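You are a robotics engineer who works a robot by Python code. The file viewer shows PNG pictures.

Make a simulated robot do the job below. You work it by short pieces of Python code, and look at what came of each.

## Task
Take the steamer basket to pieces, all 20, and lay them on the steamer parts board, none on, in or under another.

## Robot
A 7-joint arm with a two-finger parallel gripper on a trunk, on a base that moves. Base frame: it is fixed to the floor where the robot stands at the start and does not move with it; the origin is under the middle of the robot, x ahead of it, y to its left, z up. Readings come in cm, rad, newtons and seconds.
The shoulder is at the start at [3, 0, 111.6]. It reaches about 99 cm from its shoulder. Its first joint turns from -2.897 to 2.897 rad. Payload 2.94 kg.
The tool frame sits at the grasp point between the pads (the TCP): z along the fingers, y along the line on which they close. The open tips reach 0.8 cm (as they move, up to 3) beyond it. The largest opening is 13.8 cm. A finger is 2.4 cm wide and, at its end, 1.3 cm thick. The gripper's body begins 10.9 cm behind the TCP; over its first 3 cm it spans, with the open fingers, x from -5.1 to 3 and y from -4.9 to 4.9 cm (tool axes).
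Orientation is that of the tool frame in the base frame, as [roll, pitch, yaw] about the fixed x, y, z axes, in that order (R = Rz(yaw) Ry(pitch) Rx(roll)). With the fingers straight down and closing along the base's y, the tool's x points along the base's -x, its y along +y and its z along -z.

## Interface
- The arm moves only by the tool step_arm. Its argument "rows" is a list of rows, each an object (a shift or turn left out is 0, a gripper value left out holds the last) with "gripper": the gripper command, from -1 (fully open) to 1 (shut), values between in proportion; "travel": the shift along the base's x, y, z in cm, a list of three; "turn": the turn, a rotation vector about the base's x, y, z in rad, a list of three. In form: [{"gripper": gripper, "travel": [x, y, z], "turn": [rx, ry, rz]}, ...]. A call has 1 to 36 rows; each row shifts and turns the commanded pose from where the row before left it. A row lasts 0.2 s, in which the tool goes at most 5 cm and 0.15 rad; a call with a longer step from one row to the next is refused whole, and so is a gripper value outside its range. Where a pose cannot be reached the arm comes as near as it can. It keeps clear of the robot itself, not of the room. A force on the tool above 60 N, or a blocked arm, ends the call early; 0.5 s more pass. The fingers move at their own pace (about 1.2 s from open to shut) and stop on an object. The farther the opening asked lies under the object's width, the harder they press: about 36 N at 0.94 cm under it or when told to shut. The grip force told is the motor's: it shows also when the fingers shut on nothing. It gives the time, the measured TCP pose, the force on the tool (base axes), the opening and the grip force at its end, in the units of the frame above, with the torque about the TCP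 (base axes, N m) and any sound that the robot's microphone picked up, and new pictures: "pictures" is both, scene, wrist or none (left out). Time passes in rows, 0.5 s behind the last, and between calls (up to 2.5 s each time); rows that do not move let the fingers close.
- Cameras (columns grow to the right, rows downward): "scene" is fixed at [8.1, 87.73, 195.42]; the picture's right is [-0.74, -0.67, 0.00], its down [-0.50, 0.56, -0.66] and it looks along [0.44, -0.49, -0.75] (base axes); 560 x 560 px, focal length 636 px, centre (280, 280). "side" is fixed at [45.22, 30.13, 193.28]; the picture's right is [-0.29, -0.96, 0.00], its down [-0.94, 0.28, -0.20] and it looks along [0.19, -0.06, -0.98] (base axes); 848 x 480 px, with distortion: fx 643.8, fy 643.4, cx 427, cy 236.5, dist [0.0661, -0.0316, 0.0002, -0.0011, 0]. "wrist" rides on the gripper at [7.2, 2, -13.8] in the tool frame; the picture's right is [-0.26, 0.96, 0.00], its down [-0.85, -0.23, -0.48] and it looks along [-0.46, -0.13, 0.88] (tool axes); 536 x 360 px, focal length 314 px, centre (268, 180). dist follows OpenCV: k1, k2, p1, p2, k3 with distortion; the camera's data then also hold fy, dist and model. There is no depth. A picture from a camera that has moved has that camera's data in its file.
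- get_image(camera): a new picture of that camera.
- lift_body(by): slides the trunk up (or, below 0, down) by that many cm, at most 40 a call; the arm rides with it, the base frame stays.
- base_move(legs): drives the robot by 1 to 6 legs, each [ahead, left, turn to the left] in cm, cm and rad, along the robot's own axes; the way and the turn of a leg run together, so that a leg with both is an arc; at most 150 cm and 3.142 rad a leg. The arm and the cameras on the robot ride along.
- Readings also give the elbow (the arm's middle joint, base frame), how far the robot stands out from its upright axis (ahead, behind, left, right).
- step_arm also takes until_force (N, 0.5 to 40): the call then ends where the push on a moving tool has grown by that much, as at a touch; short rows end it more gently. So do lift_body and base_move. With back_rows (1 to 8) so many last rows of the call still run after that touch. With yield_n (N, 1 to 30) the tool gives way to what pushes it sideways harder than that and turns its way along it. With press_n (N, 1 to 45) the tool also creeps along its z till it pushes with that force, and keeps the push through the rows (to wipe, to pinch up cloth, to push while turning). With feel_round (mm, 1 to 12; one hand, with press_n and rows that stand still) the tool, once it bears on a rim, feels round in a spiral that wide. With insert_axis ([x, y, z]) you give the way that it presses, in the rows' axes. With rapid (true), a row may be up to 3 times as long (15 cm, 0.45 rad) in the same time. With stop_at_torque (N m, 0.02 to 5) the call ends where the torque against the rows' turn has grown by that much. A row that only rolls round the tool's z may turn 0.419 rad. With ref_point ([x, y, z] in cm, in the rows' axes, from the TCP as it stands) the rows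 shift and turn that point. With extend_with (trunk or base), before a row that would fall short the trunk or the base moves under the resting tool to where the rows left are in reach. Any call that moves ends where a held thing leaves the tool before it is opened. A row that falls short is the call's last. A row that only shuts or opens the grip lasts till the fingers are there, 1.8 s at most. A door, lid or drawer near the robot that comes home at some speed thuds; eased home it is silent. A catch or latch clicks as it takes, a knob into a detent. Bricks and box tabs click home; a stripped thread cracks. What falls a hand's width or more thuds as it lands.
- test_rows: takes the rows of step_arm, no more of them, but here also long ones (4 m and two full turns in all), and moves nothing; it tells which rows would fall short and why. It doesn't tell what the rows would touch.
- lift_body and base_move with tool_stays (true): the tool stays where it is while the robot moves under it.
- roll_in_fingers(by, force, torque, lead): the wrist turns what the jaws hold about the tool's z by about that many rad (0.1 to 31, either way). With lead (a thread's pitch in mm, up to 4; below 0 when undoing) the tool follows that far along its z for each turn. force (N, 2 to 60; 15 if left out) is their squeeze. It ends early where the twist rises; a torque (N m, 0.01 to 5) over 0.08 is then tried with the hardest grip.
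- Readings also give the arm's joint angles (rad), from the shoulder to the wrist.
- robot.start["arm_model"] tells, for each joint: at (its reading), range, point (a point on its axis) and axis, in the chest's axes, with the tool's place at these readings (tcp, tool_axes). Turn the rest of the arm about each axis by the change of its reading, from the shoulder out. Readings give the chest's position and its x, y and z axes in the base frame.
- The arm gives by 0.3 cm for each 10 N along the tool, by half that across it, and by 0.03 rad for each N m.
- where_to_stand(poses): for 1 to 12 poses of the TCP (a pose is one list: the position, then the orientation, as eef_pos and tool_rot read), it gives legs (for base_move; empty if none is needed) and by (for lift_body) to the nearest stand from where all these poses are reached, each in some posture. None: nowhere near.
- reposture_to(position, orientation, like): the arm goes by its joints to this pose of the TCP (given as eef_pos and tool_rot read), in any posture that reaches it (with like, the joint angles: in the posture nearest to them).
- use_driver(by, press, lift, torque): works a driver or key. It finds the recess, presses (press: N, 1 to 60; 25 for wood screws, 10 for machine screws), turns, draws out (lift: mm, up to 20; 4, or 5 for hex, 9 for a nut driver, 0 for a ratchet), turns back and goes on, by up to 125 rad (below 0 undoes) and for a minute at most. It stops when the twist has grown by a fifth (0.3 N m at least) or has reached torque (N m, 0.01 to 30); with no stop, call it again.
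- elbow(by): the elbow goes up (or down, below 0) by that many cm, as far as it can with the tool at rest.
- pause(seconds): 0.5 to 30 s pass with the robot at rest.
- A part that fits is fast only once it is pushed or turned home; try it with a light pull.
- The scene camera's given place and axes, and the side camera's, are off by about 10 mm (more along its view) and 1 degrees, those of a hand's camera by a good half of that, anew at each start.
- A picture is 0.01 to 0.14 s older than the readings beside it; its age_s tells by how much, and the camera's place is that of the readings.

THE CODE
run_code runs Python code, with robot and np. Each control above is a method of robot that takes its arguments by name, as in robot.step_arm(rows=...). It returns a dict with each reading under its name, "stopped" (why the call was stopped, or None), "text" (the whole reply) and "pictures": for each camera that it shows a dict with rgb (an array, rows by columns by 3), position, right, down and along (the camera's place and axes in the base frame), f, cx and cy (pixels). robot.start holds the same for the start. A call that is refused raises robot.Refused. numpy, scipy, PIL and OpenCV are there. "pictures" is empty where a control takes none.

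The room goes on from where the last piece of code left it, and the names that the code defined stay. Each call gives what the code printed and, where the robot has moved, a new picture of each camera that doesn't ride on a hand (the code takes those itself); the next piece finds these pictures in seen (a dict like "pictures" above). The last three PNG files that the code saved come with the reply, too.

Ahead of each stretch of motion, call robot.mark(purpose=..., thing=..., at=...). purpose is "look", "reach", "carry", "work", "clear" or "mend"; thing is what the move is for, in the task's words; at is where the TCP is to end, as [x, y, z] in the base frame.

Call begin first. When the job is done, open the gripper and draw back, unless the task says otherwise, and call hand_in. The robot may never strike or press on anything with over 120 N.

Request:
begin()

```text
The code runs in /workdir/runs/start0.
time_s: 0.0
eef_pos: [42.08, -20.85, 109.17]
tool_rot: [-3.141, -0.001, -3.141]
contact_force: [0.0, 0.6, 0.8]
ft_torque: [0.0, -0.04, -0.04]
width: 13.8
grip_force: 0.0
joint angles: [1.033, 0.237, 0.637, 1.752, -0.152, 1.199, -0.354]
elbow: [10.59, -8.67, 146.21]
trunk travel left (down, up): [-33.7, 11.7]
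robot x, y, heading: [0.19, 0.06, -0.005]
stands out: [47.1, 28.3, 28.3, 30.1]
chest position: [0.04, 0.09, 111.7]
chest axes: [[1.0, 0.0, 0.0], [0.0, 1.0, 0.0], [0.0, 0.0, 1.0]]
at 0 s; pictures: scene, side
```

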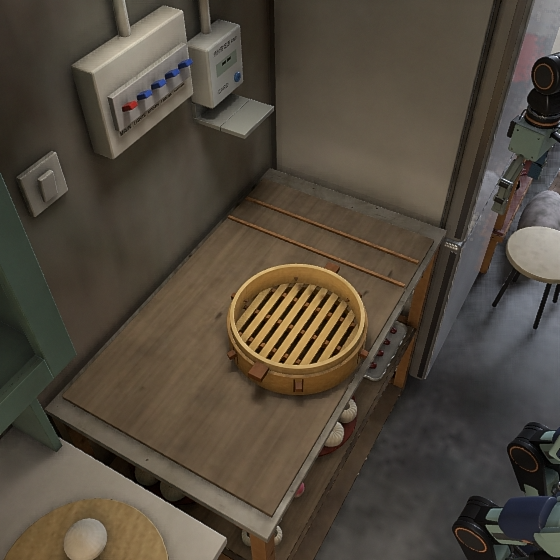

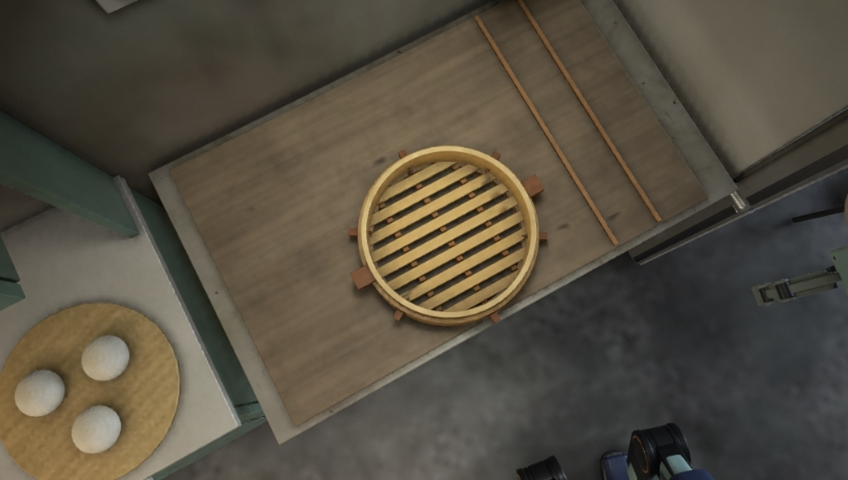

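```python
from PIL import Image
import cv2, json
print(robot.start.keys())
for k,v in robot.start.items():
    if k not in('pictures','text'): print(k,v)
P=robot.start['pictures']
for c in P:
    print(c,{k:v for k,v in P[c].items() if k!='rgb'})
def crop(pic,box,s,name):
    im=Image.fromarray(pic['rgb'] if isinstance(pic,dict) else pic).crop(box)
    im=im.resize((int(im.width*s),int(im.height*s)),Image.LANCZOS); im.save(name)
crop(P['scene'],(210,245,390,415),6,'a.png')
crop(P['side'],(335,130,565,340),5,'b.png')
w=robot.get_image(camera='wrist')
print(w.keys())
```

```text
dict_keys(['stopped', 'text', 'time_s', 'eef_pos', 'tool_rot', 'contact_force', 'ft_torque', 'width', 'grip_force', 'joint angles', 'elbow', 'trunk travel left (down, up)', 'robot x, y, heading', 'stands out', 'chest position', 'chest axes', 'pictures', 'arm_model'])
stopped None
time_s 0.0
eef_pos [42.08, -20.85, 109.17]
tool_rot [-3.141, -0.001, -3.141]
contact_force [0.0, 0.6, 0.8]
ft_torque [0.0, -0.04, -0.04]
width 13.8
grip_force 0.0
joint angles [1.033, 0.237, 0.637, 1.752, -0.152, 1.199, -0.354]
elbow [10.59, -8.67, 146.21]
trunk travel left (down, up) [-33.7, 11.7]
robot x, y, heading [0.19, 0.06, -0.005]
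stands out [47.1, 28.3, 28.3, 30.1]
chest position [0.04, 0.09, 111.7]
chest axes [[1.0, 0.0, 0.0], [0.0, 1.0, 0.0], [0.0, 0.0, 1.0]]
arm_model {'at': [1.03358, 0.23789, 0.63687, 1.75266, -0.15115, 1.19922, -0.355], 'range': [[-2.86234, 2.86234], [-1.46608, 2.05949], [-2.56563, 2.56563], [0.03491, 2.56563], [-2.86234, 2.86234], [-2.00713, 2.00713], [-3.00197, 3.00197]], 'point': [[3.0, 0.0, -14.0], [3.0, 0.0, 0.0], [4.3, -2.19, 10.5], [10.46, -8.55, 34.34], [21.21, -13.09, 33.43], [42.01, -20.81, 24.81], [42.02, -20.81, 17.81]], 'axis': [[0.0, 0.0, -1.0], [0.8592, 0.5117, 0.0], [0.1206, -0.2025, 0.9718], [0.3951, 0.9079, 0.1402], [0.8739, -0.3243, -0.3622], [0.3479, 0.9375, -0.0002], [0.0007, -0.0005, -1.0]], 'slides': [False, False, False, False, False, False, False], 'tcp': [42.03, -20.82, -2.39], 'tool_axes': [[-1.0, 0.0003, -0.0007], [0.0003, 1.0, -0.0005], [0.0007, -0.0005, -1.0]]}
scene {'position': array([  8.1 ,  87.73, 195.42]), 'right': array([-0.7438, -0.6684,  0.    ]), 'down': array([-0.5037,  0.5605, -0.6573]), 'along': array([ 0.4394, -0.4889, -0.7536]), 'f': 636.3, 'cx': 280.0, 'cy': 280.0, 'age_s': 0.076}
wrist {'position': array([ 34.6 , -18.79, 123.15]), 'right': array([2.626e-01, 9.649e-01, 8.000e-04]), 'down': array([ 0.8482, -0.2312,  0.4765]), 'along': array([ 0.4599, -0.1245, -0.8792]), 'f': 314.0, 'cx': 268.0, 'cy': 180.0, 'age_s': 0.095}
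side {'position': array([ 45.22,  30.13, 193.28]), 'right': array([-0.2885, -0.9575,  0.    ]), 'down': array([-0.938 ,  0.2826, -0.2005]), 'along': array([ 0.192 , -0.0579, -0.9797]), 'f': 643.8, 'cx': 427.0, 'cy': 236.5, 'fy': 643.4, 'dist': array([ 0.0661, -0.0316,  0.0002, -0.0011,  0.    ]), 'model': 'radial', 'age_s': 0.098}
dict_keys(['stopped', 'text', 'taken', 'pictures'])
at 0 s; pictures: a.png, b.png
```

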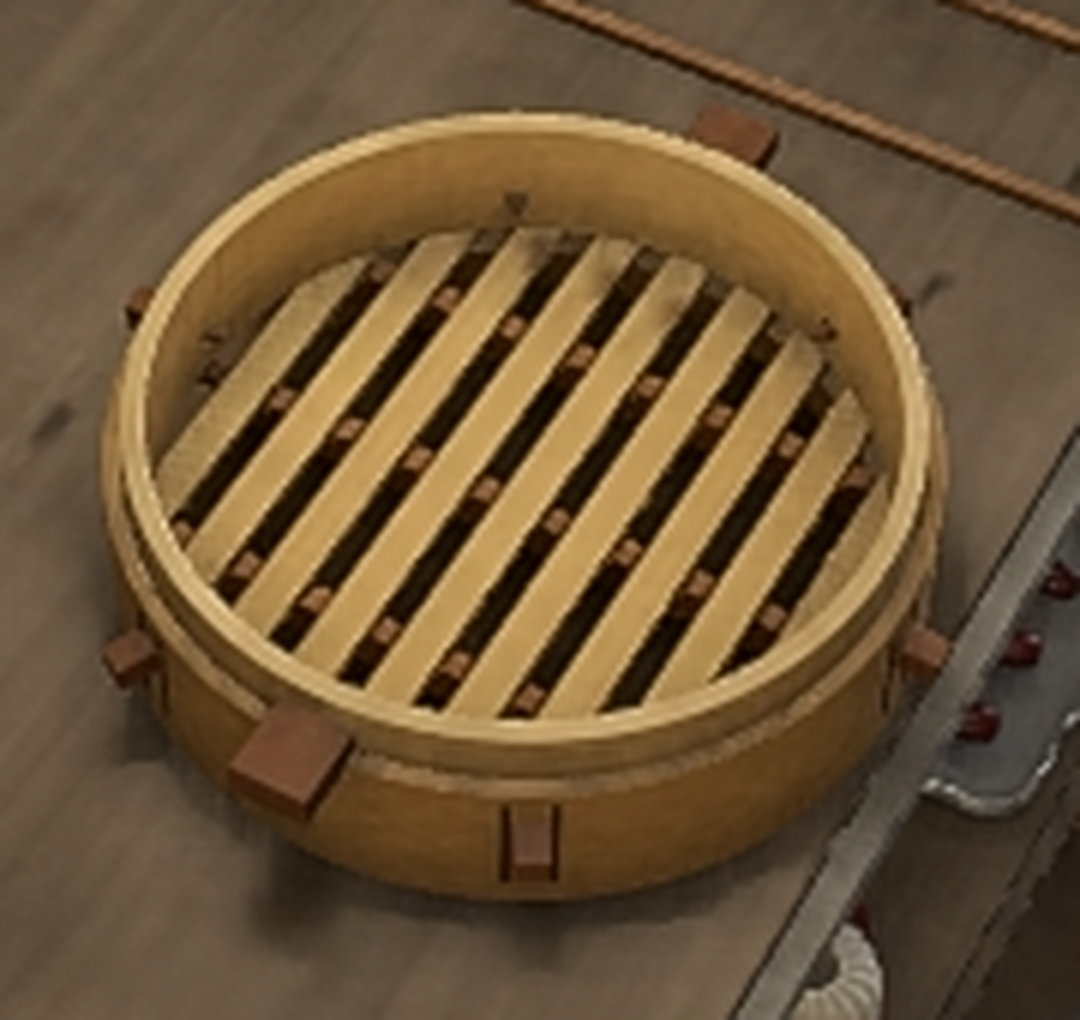

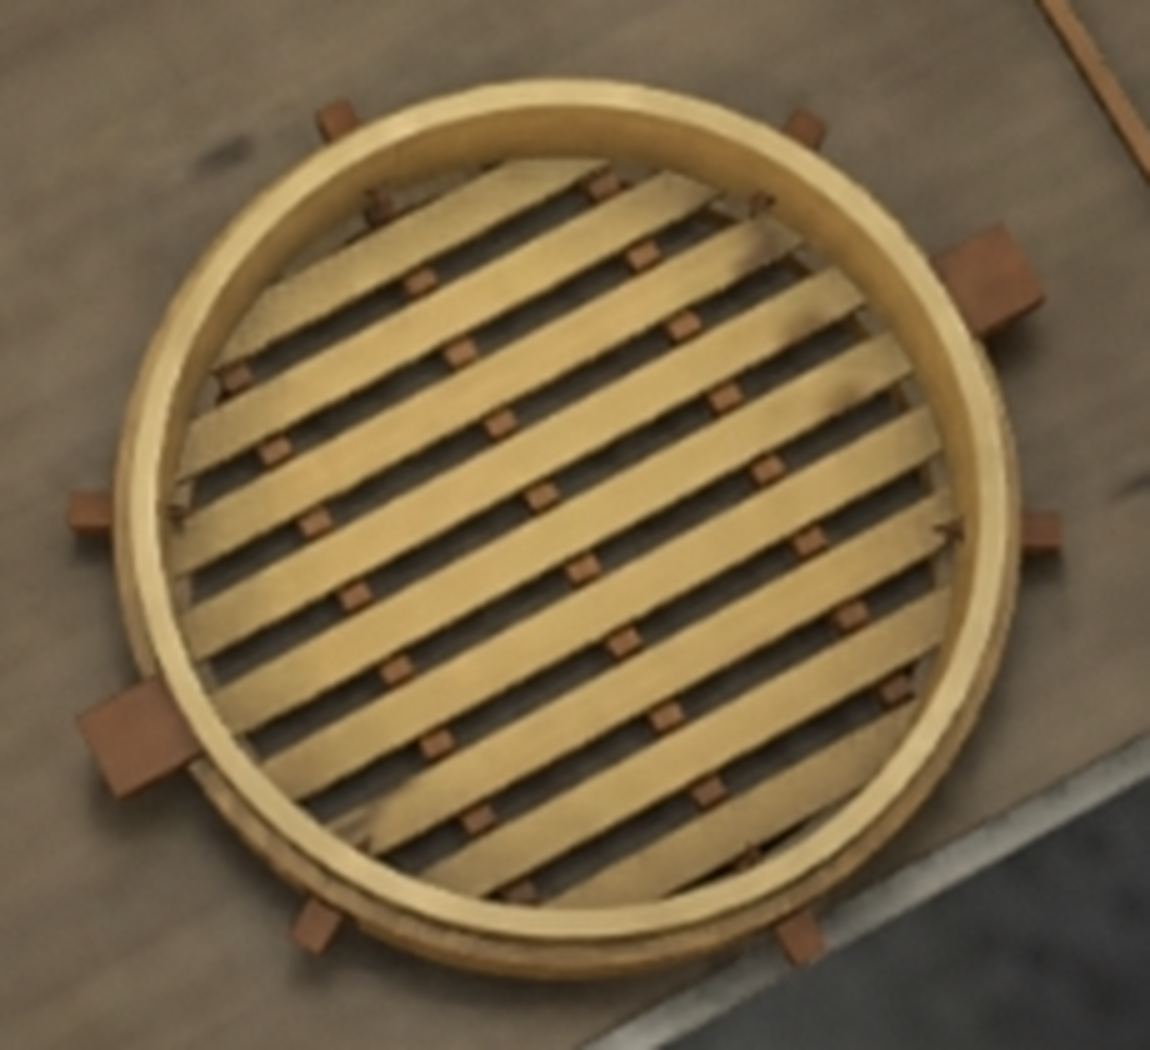

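```python
def grab(cam,n=1):
    acc=None
    for i in range(n):
        p=robot.get_image(camera=cam)['pictures'][cam]
        acc=p['rgb'].astype(float) if acc is None else acc+p['rgb']
    p=dict(p); p['rgb']=np.clip(acc/n+.5,0,255).astype(np.uint8); return p
S0=grab('scene',6); D0=grab('side',6); W0=grab('wrist',2)
crop(S0,(0,100,560,560),2.5,'a.png')
crop(D0,(100,0,848,480),2,'b.png')
crop(W0,(0,0,536,360),2,'c.png')
```

```text
at 0 s; pictures: a.png, b.png, c.png
```

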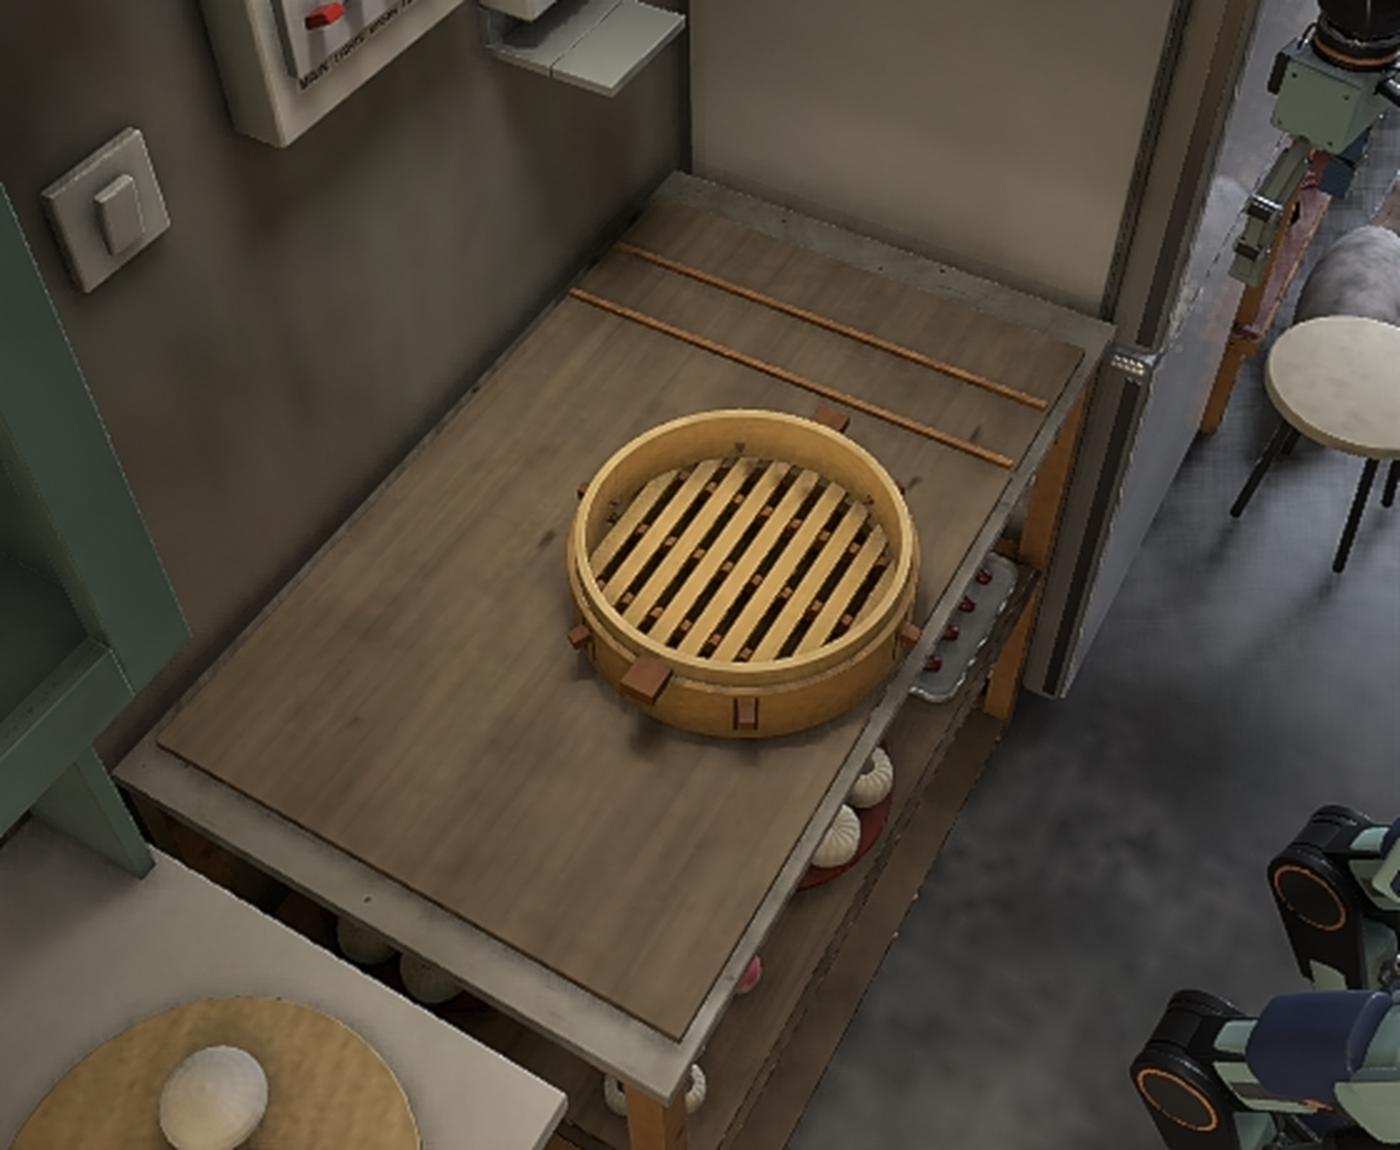

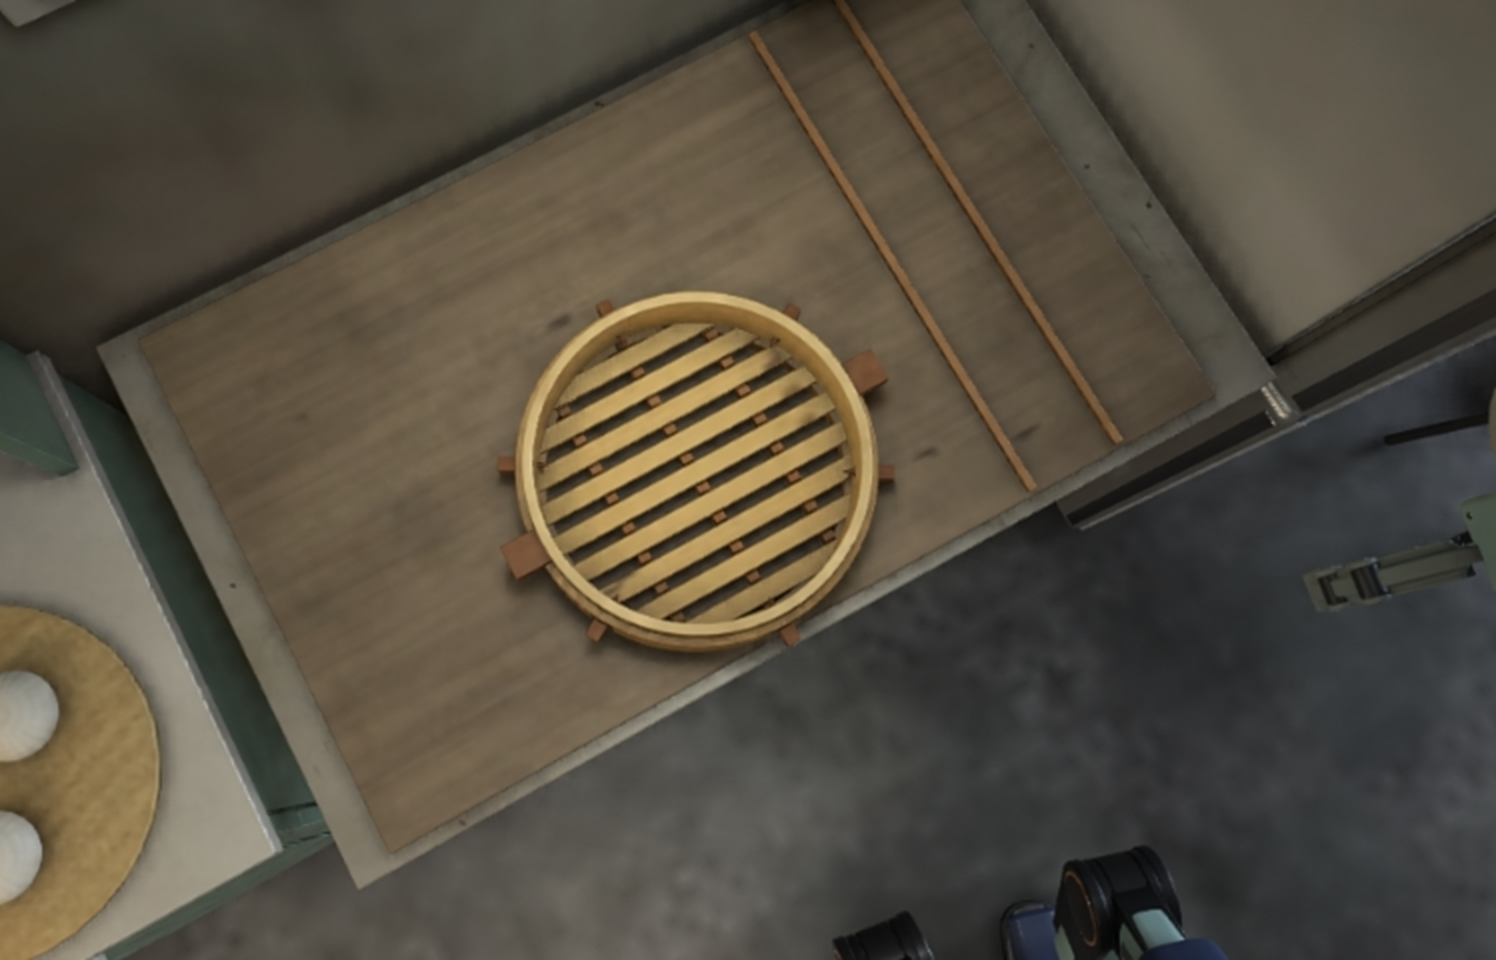

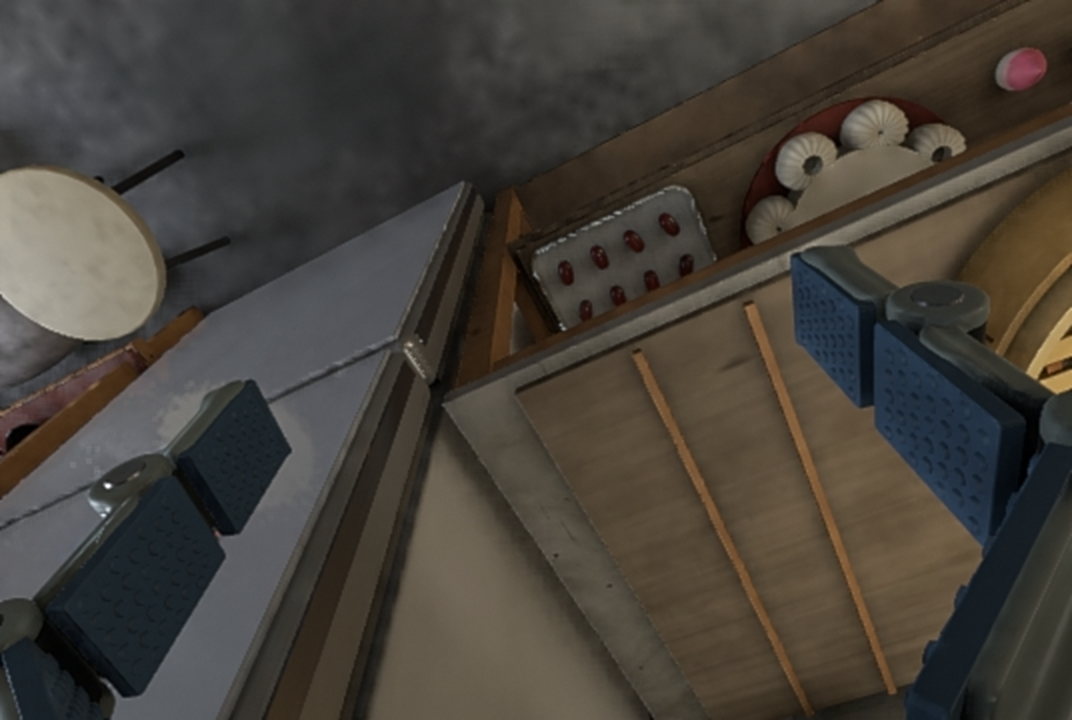

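```python
from scipy.spatial.transform import Rotation as Rot
from scipy.optimize import least_squares
np.set_printoptions(precision=2,suppress=True,linewidth=150)
def camR(p):
    R=np.stack([p['right'],p['down'],p['along']],1); u,s,vt=np.linalg.svd(R); return u@vt
def proj(p,X):
    X=np.atleast_2d(X).astype(float); c=(X-p['position'])@camR(p)
    x=c[:,0]/c[:,2]; y=c[:,1]/c[:,2]
    if 'dist' in p:
        k1,k2,p1,p2,k3=p['dist']; r2=x*x+y*y; g=1+k1*r2+k2*r2**2+k3*r2**3
        x,y=x*g+2*p1*x*y+p2*(r2+2*x*x), y*g+p1*(r2+2*y*y)+2*p2*x*y
    return np.stack([p['f']*x+p['cx'],p.get('fy',p['f'])*y+p['cy']],1)
def ray(p,uv):
    K=np.array([[p['f'],0,p['cx']],[0,p.get('fy',p['f']),p['cy']],[0,0,1]])
    n=cv2.undistortPoints(np.array(uv,float).reshape(-1,1,2),K,np.array(p.get('dist',np.zeros(5)),float)).reshape(-1,2)
    d=np.c_[n,np.ones(len(n))]@camR(p).T
    return d/np.linalg.norm(d,axis=1,keepdims=True)
def onz(p,uv,z):
    d=ray(p,uv); t=(z-p['position'][2])/d[:,2]; r=p['position']+d*t[:,None]
    return r[0] if np.ndim(uv)==1 else r
def tri(obs):
    A=np.zeros((3,3));b=np.zeros(3)
    for p,uv in obs:
        d=ray(p,uv)[0]; M=np.eye(3)-np.outer(d,d); A+=M;b+=M@p['position']
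    X=np.linalg.solve(A,b)
    return X,[ (proj(p,X)[0]-uv).round(1) for p,uv in obs]
sc=lambda u,v:np.array([u/2.5,100+v/2.5]); sd=lambda u,v:np.array([100+u/2,v/2]); wr=lambda u,v:np.array([u/2,v/2])
sa=lambda u,v:np.array([210+u/6,245+v/6]); sb=lambda u,v:np.array([335+u/5,130+v/5])
pts={'tFL':[(S0,sc(673,1103)),(D0,sd(359,888))],
'bFL':[(S0,sc(681,1040)),(D0,sd(390,851))],
'bBL':[(S0,sc(157,740)),(D0,sd(139,341))],
'tBL':[(S0,sc(115,778)),(D0,sd(98,346))],
'bFR':[(S0,sc(1084,348)),(D0,sd(1213,395)),(W0,wr(517,392))],
'tFR':[(S0,sc(1114,326)),(D0,sd(1277,375)),(W0,wr(444,404))],
'r1F':[(S0,sc(1011,464)),(D0,sd(1033,489)),(W0,wr(750,303))],
'r2F':[(S0,sc(1046,405)),(D0,sd(1119,441)),(W0,wr(637,350))],
'r1B':[(S0,sc(571,292)),(D0,sd(753,34)),(W0,wr(892,693))],
'lugL1':[(S0,sa(230,765)),(D0,sb(77,718))],
'lugL2':[(S0,sa(305,797)),(D0,sb(118,796))],
'lugR1':[(S0,sa(714,101)),(D0,sb(1001,226))],
'lugR2':[(S0,sa(780,131)),(D0,sb(1045,295))],
'mid4':[(S0,sa(486,490)),(D0,sb(540,495))],
'mid5':[(S0,sa(555,522)),(D0,sb(582,568))],
}
for k,o in pts.items(): print(k,*tri(o))
```

```text
tFL [39.06 58.47 71.52] [array([-7.4, -1.8]), array([5.8, 5.7])]
bFL [41.43 54.83 72.84] [array([-6.9, -1.6]), array([5.5, 5.3])]
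bBL [94.2  65.98 72.74] [array([-6.3, -2.8]), array([6. , 5.7])]
tBL [95.54 70.42 70.49] [array([-7.2, -3.2]), array([6.9, 6.4])]
bFR [ 59.38 -27.75  77.03] [array([-5.9, -7.4]), array([-1.3,  4.7]), array([-3.4, -9.4])]
tFR [ 59.74 -34.77  75.21] [array([-5.8, -7.9]), array([-2.6,  4.9]), array([-3.9, -9.8])]
r1F [55.59 -8.35 78.28] [array([-6.6, -8.8]), array([-2.2,  5.6]), array([ -4.9, -10.9])]
r2F [ 57.51 -17.39  78.06] [array([-6.4, -8.3]), array([-2.1,  5.8]), array([-4.5, -9.9])]
r1B [105.17   2.14  78.9 ] [array([ -3.8, -11.7]), array([-0.4,  6.2]), array([ -1.3, -11.5])]
lugL1 [63.7  37.7  80.72] [array([-5.5, -1.5]), array([5.1, 4.8])]
lugL2 [60.62 37.05 81.06] [array([-5.4, -1.4]), array([4.9, 4.7])]
lugR1 [71.75  0.47 79.46] [array([-4.8, -1. ]), array([4.9, 4.4])]
lugR2 [68.9  -0.36 79.  ] [array([-4.8, -0.9]), array([5. , 4.4])]
mid4 [67.82 19.22 74.88] [array([-5.2, -1.3]), array([4.9, 4.6])]
mid5 [64.76 18.54 74.81] [array([-5. , -1.1]), array([4.7, 4.4])]
at 0 s; pictures: none, as the robot has not moved
```

```python
def tiles(items,r=14,s=10,name='a.png',cols=4):
    T=[]
    for lab,p,uv in items:
        uv=np.array(uv,float)
        M=np.array([[s,0,r*s-uv[0]*s+ (s*0.5-0.5)],[0,s,r*s-uv[1]*s+(s*0.5-0.5)]])
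        t=cv2.warpAffine(p['rgb'],M,(2*r*s,2*r*s),flags=cv2.INTER_CUBIC)
        t=np.clip(t.astype(float)*1.4,0,255).astype(np.uint8)
        cv2.drawMarker(t,(r*s,r*s),(0,255,255),cv2.MARKER_CROSS,14,1)
        cv2.putText(t,lab,(3,14),0,0.5,(255,255,255),1); T.append(t)
    while len(T)%cols: T.append(np.zeros_like(T[0]))
    Image.fromarray(np.vstack([np.hstack(T[i:i+cols]) for i in range(0,len(T),cols)])).save(name)
it=[]
for k in ['tFL','bFL','bBL','tBL','bFR','tFR','r1F','r2F','r1B']:
    for p,uv in pts[k]: it.append((k,p,uv))
tiles(it,cols=5)
print(proj(D0,[[10.59,-8.67,146.21],[42.08,-20.85,109.17],[3,0,111.6]]),proj(S0,[[10.59,-8.67,146.21],[42.08,-20.85,109.17],[3,0,111.6]]))
crop(S0,(450,30,560,240),5,'b.png')
```

```text
[[1162.79  720.49]
 [ 811.19  278.3 ]
 [ 795.96  663.8 ]] [[746.8  108.89]
 [506.29 178.19]
 [662.66 332.05]]
at 0 s; pictures: a.png, b.png
```

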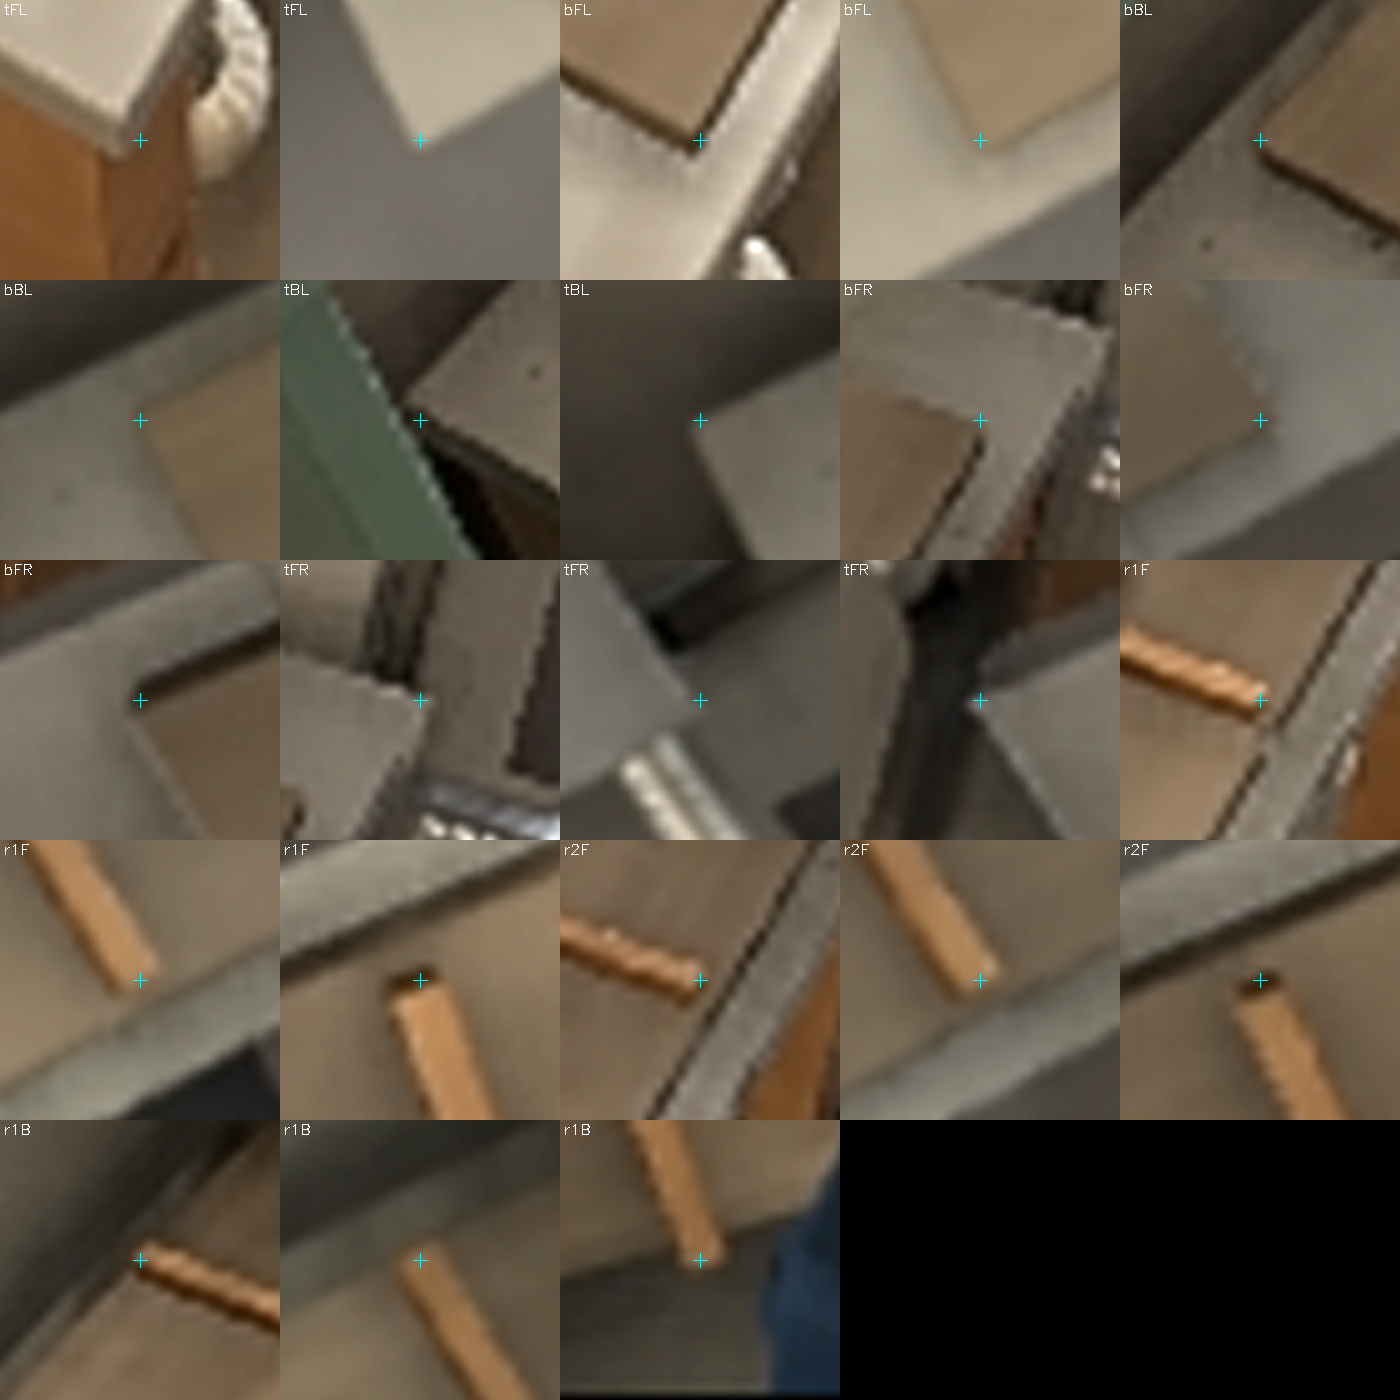

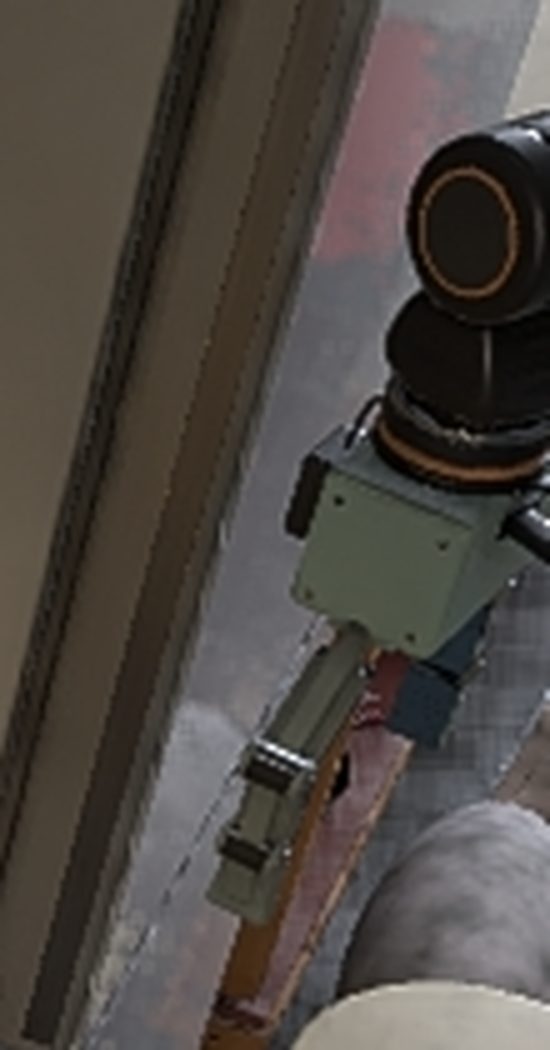

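```python
off={'tFL':[(-1.9,-1.6),(.3,1.1)],'bFL':[(-.7,.3),(.8,1.2)],'bBL':[(0,.7),(.1,.2)],'tBL':[(-1.2,-1.7),(-1,.4)],
'bFR':[(.5,.1),(1.7,.8),(-.7,1.2)],'tFR':[(1,.2),(.3,1.2),(-1,.5)],'r1F':[(.4,-.5),(.3,.2),(-.2,1.3)],'r2F':[(0,-.5),(.5,.3),(0,1.3)],'r1B':[(.3,-1),(.4,-1.3),(.3,.2)]}
OBS=[]
nm={id(S0):'S0',id(D0):'D0',id(W0):'W0'}
for k,o in pts.items():
    for i,(p,uv) in enumerate(o):
        OBS.append((k,nm[id(p)],uv+np.array(off.get(k,[(0,0)]*3)[i])))
PIC={'S0':S0,'D0':D0,'W0':W0}
def adj(p,d):
    R=camR(p); R2=R@Rot.from_rotvec(d[3:6]).as_matrix(); q=dict(p)
    q['position']=p['position']+R@d[:3]; q['right'],q['down'],q['along']=R2.T
    return q
def BA(OBS,groups,extra=None,verbose=True):
    names=sorted({o[0] for o in OBS}); 
    X0=[]
    for n in names:
        o=[(PIC[c],uv) for k,c,uv in OBS if k==n]
        X0.append(tri(o)[0] if len(o)>1 else onz(o[0][0],o[0][1],75))
    x0=np.r_[np.zeros(18),np.ravel(X0)]
    def f(x):
        d={'S':x[:6],'D':x[6:12],'W':x[12:18]}; X=dict(zip(names,x[18:].reshape(-1,3)))
        C={c:adj(PIC[c],d[c[0]]) for c in {o[1] for o in OBS}}
        r=[(proj(C[c],X[k])[0]-uv)/0.5 for k,c,uv in OBS]
        for c,s in (('S',1),('D',1),('W',.55)):
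            r.append(d[c][:3]/np.array([.7,.7,1.2])/s); r.append(d[c][3:]/(0.012*s))
        for g in groups:
            z=np.array([X[n][2] for n in g]); r.append((z-z.mean())/0.02)
        if extra: r.append(extra(X))
        return np.concatenate(r)
    s=least_squares(f,x0,loss='soft_l1',f_scale=2); x=s.x
    d={'S':x[:6],'D':x[6:12],'W':x[12:18]}; X=dict(zip(names,x[18:].reshape(-1,3)))
    cov=np.linalg.inv(s.jac.T@s.jac); sg=np.sqrt(np.diag(cov))
    if verbose:
        for c in d: print(c,d[c][:3],np.degrees(d[c][3:]))
        for i,n in enumerate(names): print(n,X[n],sg[18+3*i:21+3*i],[ (c,(proj(adj(PIC[c],d[c[0]]),X[k])[0]-uv).round(1).tolist()) for k,c,uv in OBS if k==n])
    return d,X
groups=[['tFL','tBL','tFR'],['bFL','bBL','bFR'],['r1F','r2F','r1B'],['lugL1','lugL2','lugR1','lugR2'],['mid4','mid5']]
def ex(X):
    a=X['bBL']-X['bFL'];b=X['bFR']-X['bFL']
    return np.array([a@b/np.linalg.norm(a)/np.linalg.norm(b)/0.002])
CAL,X=BA(OBS,groups,ex)
```

```text
S [-0.37 -0.86  0.26] [ 1.07 -0.58  0.51]
D [-0.07  0.07 -0.29] [ 0.01 -0.14  0.03]
W [-0.01 -0.25  0.13] [ 0.22  0.14 -0.31]
bBL [93.1  65.36 79.12] [0.81 0.75 0.87] [('S0', [-0.0, 0.1]), ('D0', [0.1, -0.0])]
bFL [42.47 54.65 79.11] [0.5  0.59 0.87] [('S0', [0.1, -0.6]), ('D0', [-0.4, 0.3])]
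bFR [ 59.8  -27.22  79.12] [0.58 0.54 0.87] [('S0', [0.3, 0.8]), ('D0', [-0.1, -0.6]), ('W0', [-0.1, -0.1])]
lugL1 [63.71 38.25 87.06] [0.54 0.5  0.8 ] [('S0', [-0.0, -0.2]), ('D0', [-0.1, 0.1])]
lugL2 [60.84 37.6  87.07] [0.52 0.49 0.8 ] [('S0', [-0.0, 0.3]), ('D0', [0.1, -0.2])]
lugR1 [71.    3.26 87.07] [0.58 0.43 0.8 ] [('S0', [-0.3, 0.2]), ('D0', [0.2, 0.0])]
lugR2 [68.19  2.65 87.06] [0.57 0.43 0.8 ] [('S0', [-0.3, -0.5]), ('D0', [0.1, 0.4])]
mid4 [67.53 20.79 82.1 ] [0.57 0.45 0.85] [('S0', [-0.2, 0.0]), ('D0', [0.1, 0.1])]
mid5 [64.59 20.17 82.1 ] [0.55 0.44 0.85] [('S0', [-0.0, -0.1]), ('D0', [-0.0, 0.1])]
r1B [106.15   2.15  80.12] [0.88 0.54 0.81] [('S0', [0.3, -0.1]), ('D0', [-0.1, -0.1]), ('W0', [0.1, -0.0])]
r1F [56.26 -8.22 80.12] [0.52 0.43 0.81] [('S0', [-0.2, -0.1]), ('D0', [0.1, -0.2]), ('W0', [-0.0, -0.3])]
r2F [ 58.1  -17.01  80.12] [0.54 0.47 0.81] [('S0', [0.2, 0.3]), ('D0', [-0.1, 0.2]), ('W0', [-0.1, 0.4])]
tBL [94.18 69.57 77.98] [0.84 0.79 0.89] [('S0', [-0.2, 0.1]), ('D0', [0.2, 0.0])]
tFL [40.41 58.13 77.98] [0.51 0.61 0.89] [('S0', [0.2, 0.2]), ('D0', [-0.0, -0.2])]
tFR [ 59.9  -33.7   77.98] [0.6  0.6  0.89] [('S0', [0.1, -0.4]), ('D0', [0.0, 0.1]), ('W0', [0.1, -0.0])]
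at 0 s; pictures: none, as the robot has not moved
```

```python
def C(p,kind=None):
    k=kind or ('W' if p['f']<400 else ('D' if 'dist' in p else 'S'))
    return adj(p,CAL[k])
TH=np.arctan2(*(X['bFL']-X['bFR'])[[1,0]])-np.pi/2; print(np.degrees(TH))
O=X['bFR'][:2].copy(); U=np.array([np.cos(TH),np.sin(TH)]); V=np.array([-np.sin(TH),np.cos(TH)])
def toB(P): P=np.array(P,float); return np.concatenate([np.stack([(P[...,:2]-O)@U,(P[...,:2]-O)@V],-1),P[...,2:]],-1)
def frB(P): P=np.array(P,float); return np.concatenate([O+P[...,:1]*U+P[...,1:2]*V,P[...,2:]],-1)
for k in X: print(k,toB(X[k]))
def ortho(p,z,ur,vr,s,name=None,grid=1,gain=1.2):
    us=np.arange(ur[1],ur[0],-1/s)-.5/s; vs=np.arange(vr[1],vr[0],-1/s)-.5/s
    vv,uu=np.meshgrid(vs,us); Pw=frB(np.stack([uu,vv,np.full_like(uu,z)],-1)).reshape(-1,3)
    uv=(proj(p,Pw)-0.5).astype(np.float32).reshape(*uu.shape,2)
    im=cv2.remap(p['rgb'],uv[...,0],uv[...,1],cv2.INTER_CUBIC); im=np.clip(im*float(gain),0,255).astype(np.uint8)
    raw=im.copy()
    if grid:
        for u in np.arange(np.ceil(ur[0]/grid)*grid,ur[1],grid):
            y=int(round((ur[1]-u)*s)); cv2.line(im,(0,y),(10,y),(0,255,255),1); cv2.putText(im,'%g'%u,(12,y+4),0,.4,(0,255,255),1)
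            for v in np.arange(np.ceil(vr[0]/grid)*grid,vr[1],grid):
                cv2.circle(im,(int(round((vr[1]-v)*s)),y),1,(0,255,255),-1)
        for v in np.arange(np.ceil(vr[0]/grid)*grid,vr[1],grid):
            x=int(round((vr[1]-v)*s)); cv2.putText(im,'%g'%v,(x-8,12),0,.4,(0,255,255),1)
    if name: Image.fromarray(im).save(name)
    return im
ortho(C(D0),87.1,(-3,35),(27,67),30,'a.png',2)
ortho(C(S0),87.1,(-3,35),(27,67),30,'b.png',2)
ortho(C(D0),82.1,(-3,35),(27,67),30,'c.png',2);
```

```text
11.95040256537771
bBL [51.75 83.68 79.12]
bFL [ 0.   83.68 79.11]
bFR [ 0.    0.   79.12]
lugL1 [17.39 63.25 87.06]
lugL2 [14.44 63.2  87.07]
lugR1 [17.27 27.5  87.07]
lugR2 [14.39 27.49 87.06]
mid4 [17.5  45.37 82.1 ]
mid5 [14.5  45.37 82.1 ]
r1B [51.43 19.13 80.12]
r1F [ 0.48 19.33 80.12]
r2F [ 0.45 10.35 80.12]
tBL [53.67 87.57 77.98]
tFL [-1.3  87.52 77.98]
tFR [-1.24 -6.36 77.98]
at 0 s; pictures: a.png, b.png, c.png
```

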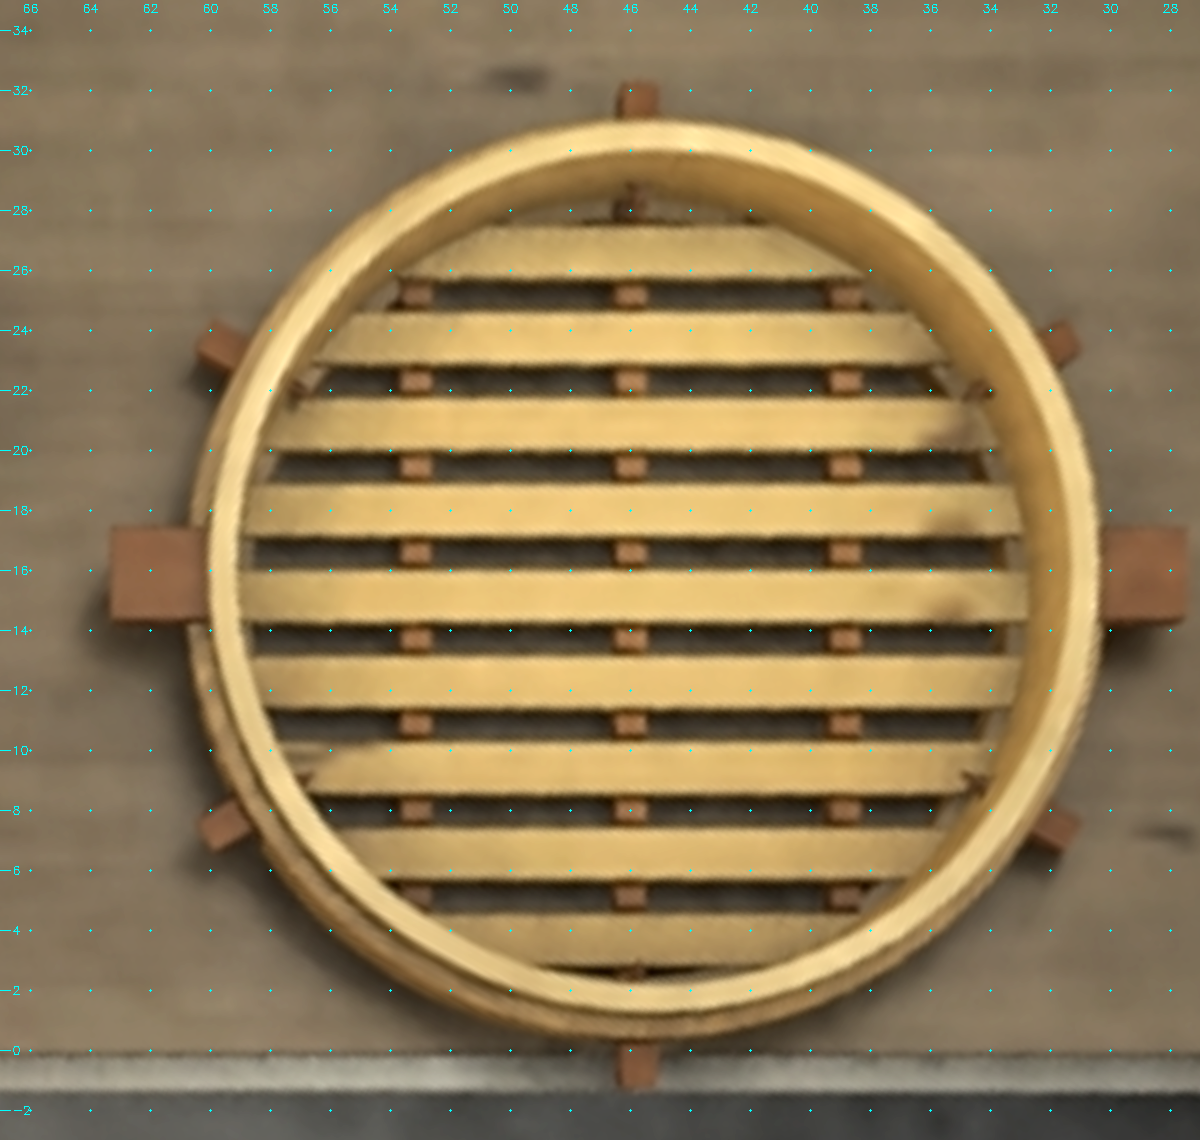

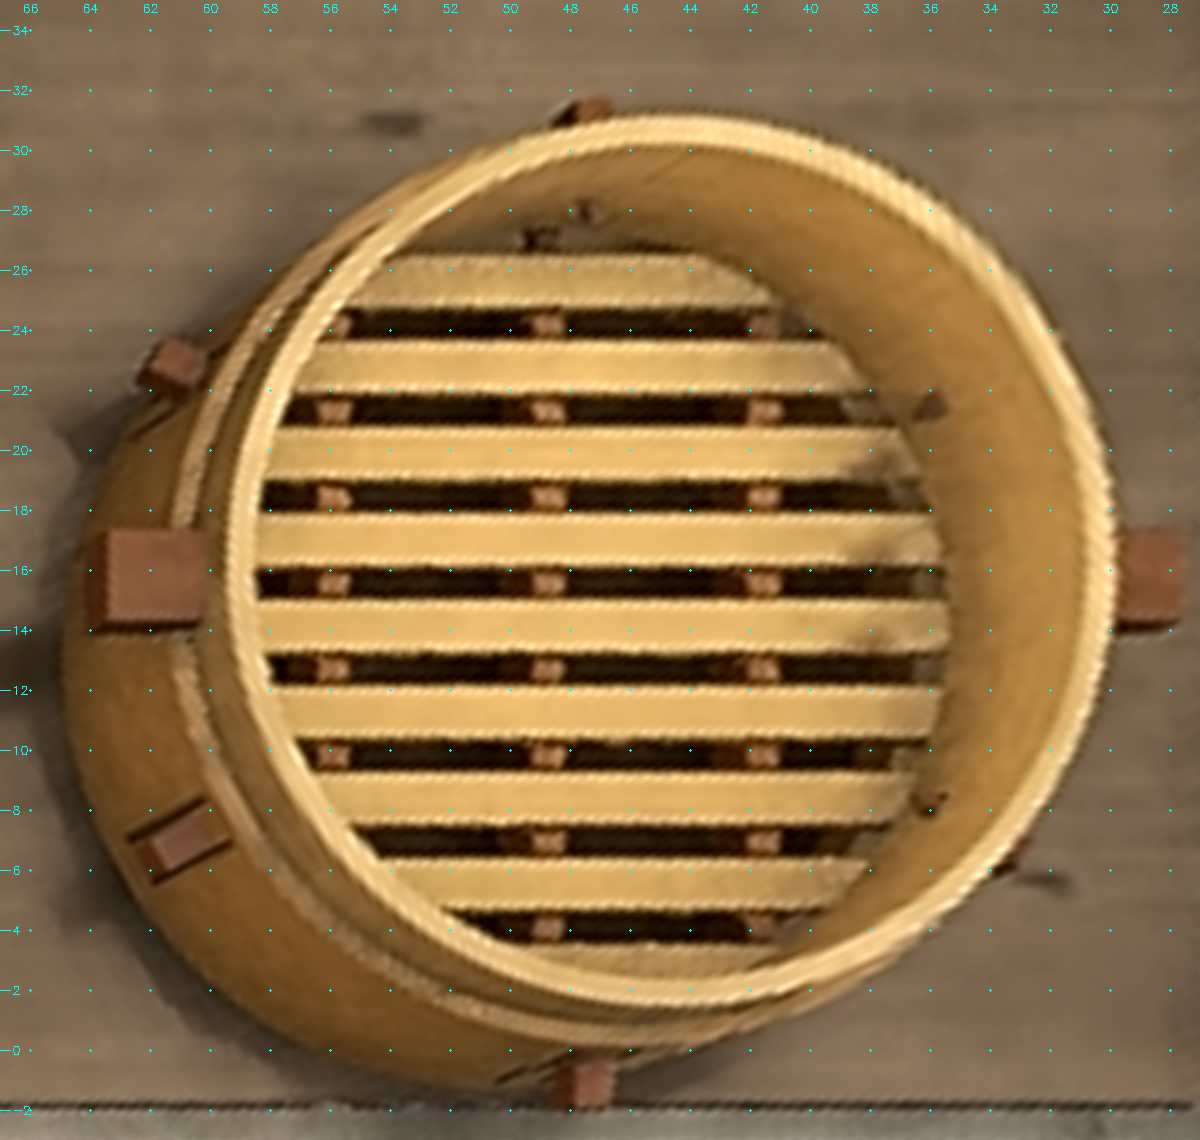

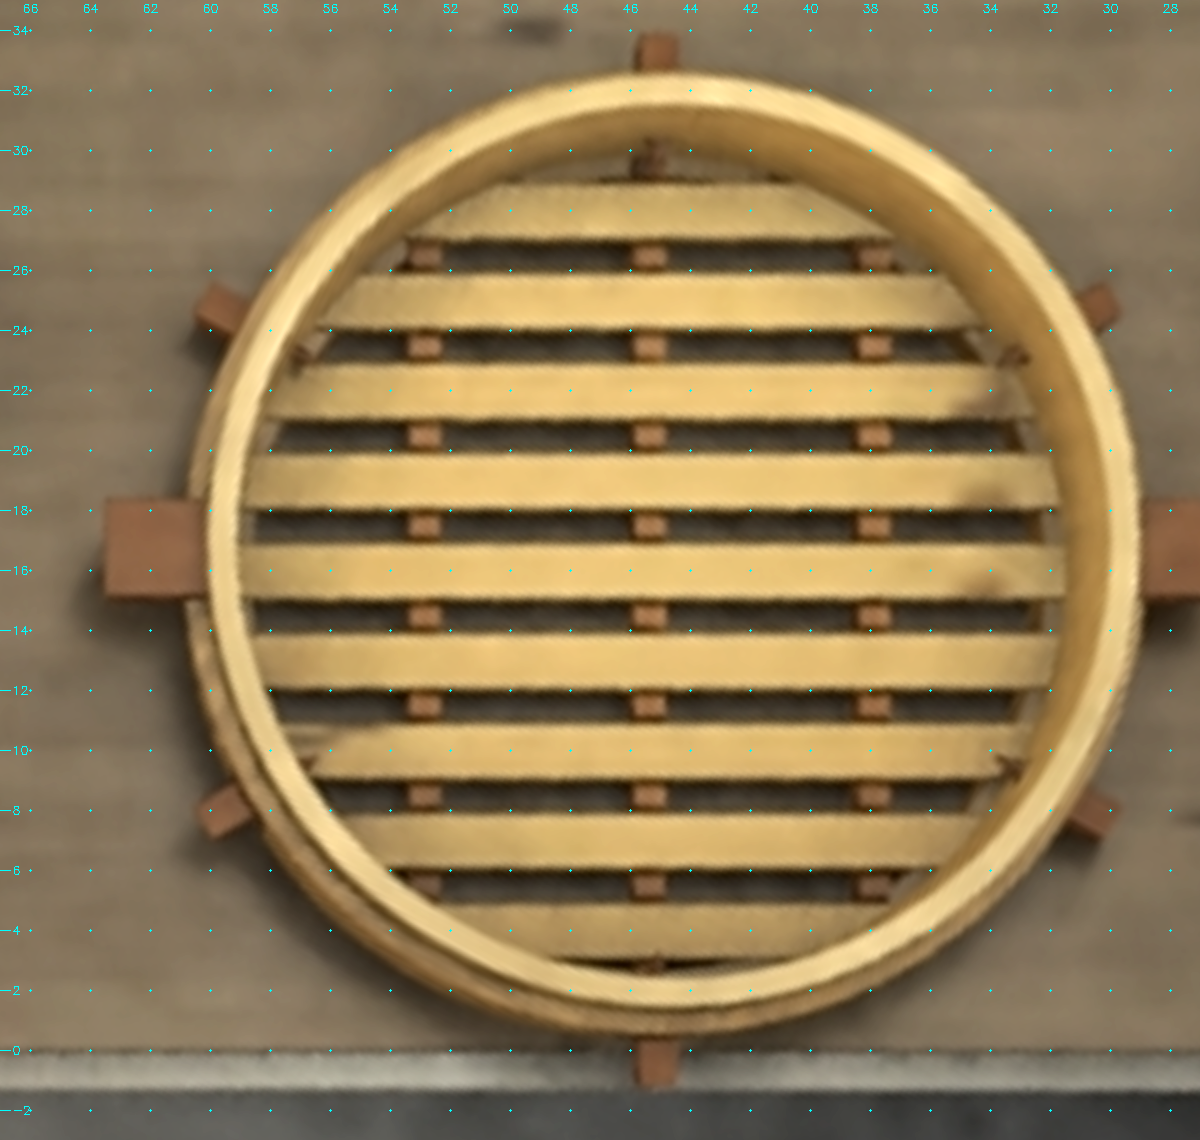

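```python
crop(S0,(60,0,290,175),5,'a.png')
def onu(p,uv,u):
    d=ray(p,uv)[0]; o=p['position']; t=(u-(o[:2]-O)@U)/(d[:2]@U); return toB(o+t*d)
def onv(p,uv,v):
    d=ray(p,uv)[0]; o=p['position']; t=(v-(o[:2]-O)@V)/(d[:2]@V); return toB(o+t*d)
s=C(S0)
for n,uv in dict(shelfL=(195,117),fuseBL=(94,152),fuseTL=(72,66),switch=(17,177)).items(): print(n,onu(s,uv,54.5))
z=onu(s,(195,117),54.5)[2]
for uv in [(245,137),(274,107),(220,130),(238,96)]: print(toB(onz(s,uv,z)))
print('fuse front',onv(s,(112,158),onu(s,(94,152),54.5)[1]))
print('fridge',toB(tri([(s,sc(1130,365)),(C(D0),sd(1277,403)),(C(W0),wr(415,356))])[0]))
print('fridge foot',toB(tri([(s,sc(1060,696)),(C(D0),sd(1082,528)),(C(W0),wr(464,182))])[0]))
# pegs
pg={'P120':[(s,sa(512,832)),(C(D0),sb(293,936))],'P120b':[(s,sa(550,832)),(C(D0),sb(322,953))],
'P60':[(s,sa(103,652)),(C(D0),sb(69,492))],'P60b':[(s,sa(119,669)),(C(D0),sb(68,528))],
'P180':[(s,sa(940,665)),(C(D0),sb(797,966))],'P180b':[(s,sa(953,645)),(C(D0),sb(828,949))]}
for k,o in pg.items():
    x,e=tri(o); print(k,toB(x),e)
crop(S0,(440,400,560,560),5,'b.png')
crop(D0,(490,400,750,480),5,'c.png')
print(toB([0,0,0]))
```

```text
shelfL [ 54.5   24.27 113.11]
fuseBL [ 54.5   55.32 123.43]
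fuseTL [ 54.5   54.88 140.85]
switch [ 54.5   72.42 129.42]
[ 40.33  25.3  113.11]
[ 40.71  12.01 113.11]
[ 46.64  25.76 113.11]
[ 50.59  12.1  113.11]
fuse front [ 50.05  55.32 123.66]
fridge [-3.27 -9.26 70.33]
fridge foot [ -5.7  -10.06   5.  ]
P120 [ 7.8  60.4  86.25] [array([0.9, 0.2]), array([-0.8, -0.7])]
P120b [ 6.77 59.79 86.25] [array([0.5, 0.1]), array([-0.4, -0.4])]
P60 [25.03 59.92 84.27] [array([-0.3, -0.1]), array([0.2, 0.2])]
P60b [23.84 60.55 84.8 ] [array([-0., -0.]), array([0., 0.])]
P180 [-1.27 45.96 84.55] [array([-0.2, -0. ]), array([0.2, 0.2])]
P180b [-1.25 44.73 84.25] [array([-0.1, -0. ]), array([0.1, 0.1])]
[-52.87  39.01   0.  ]
at 0 s; pictures: a.png, b.png, c.png
```

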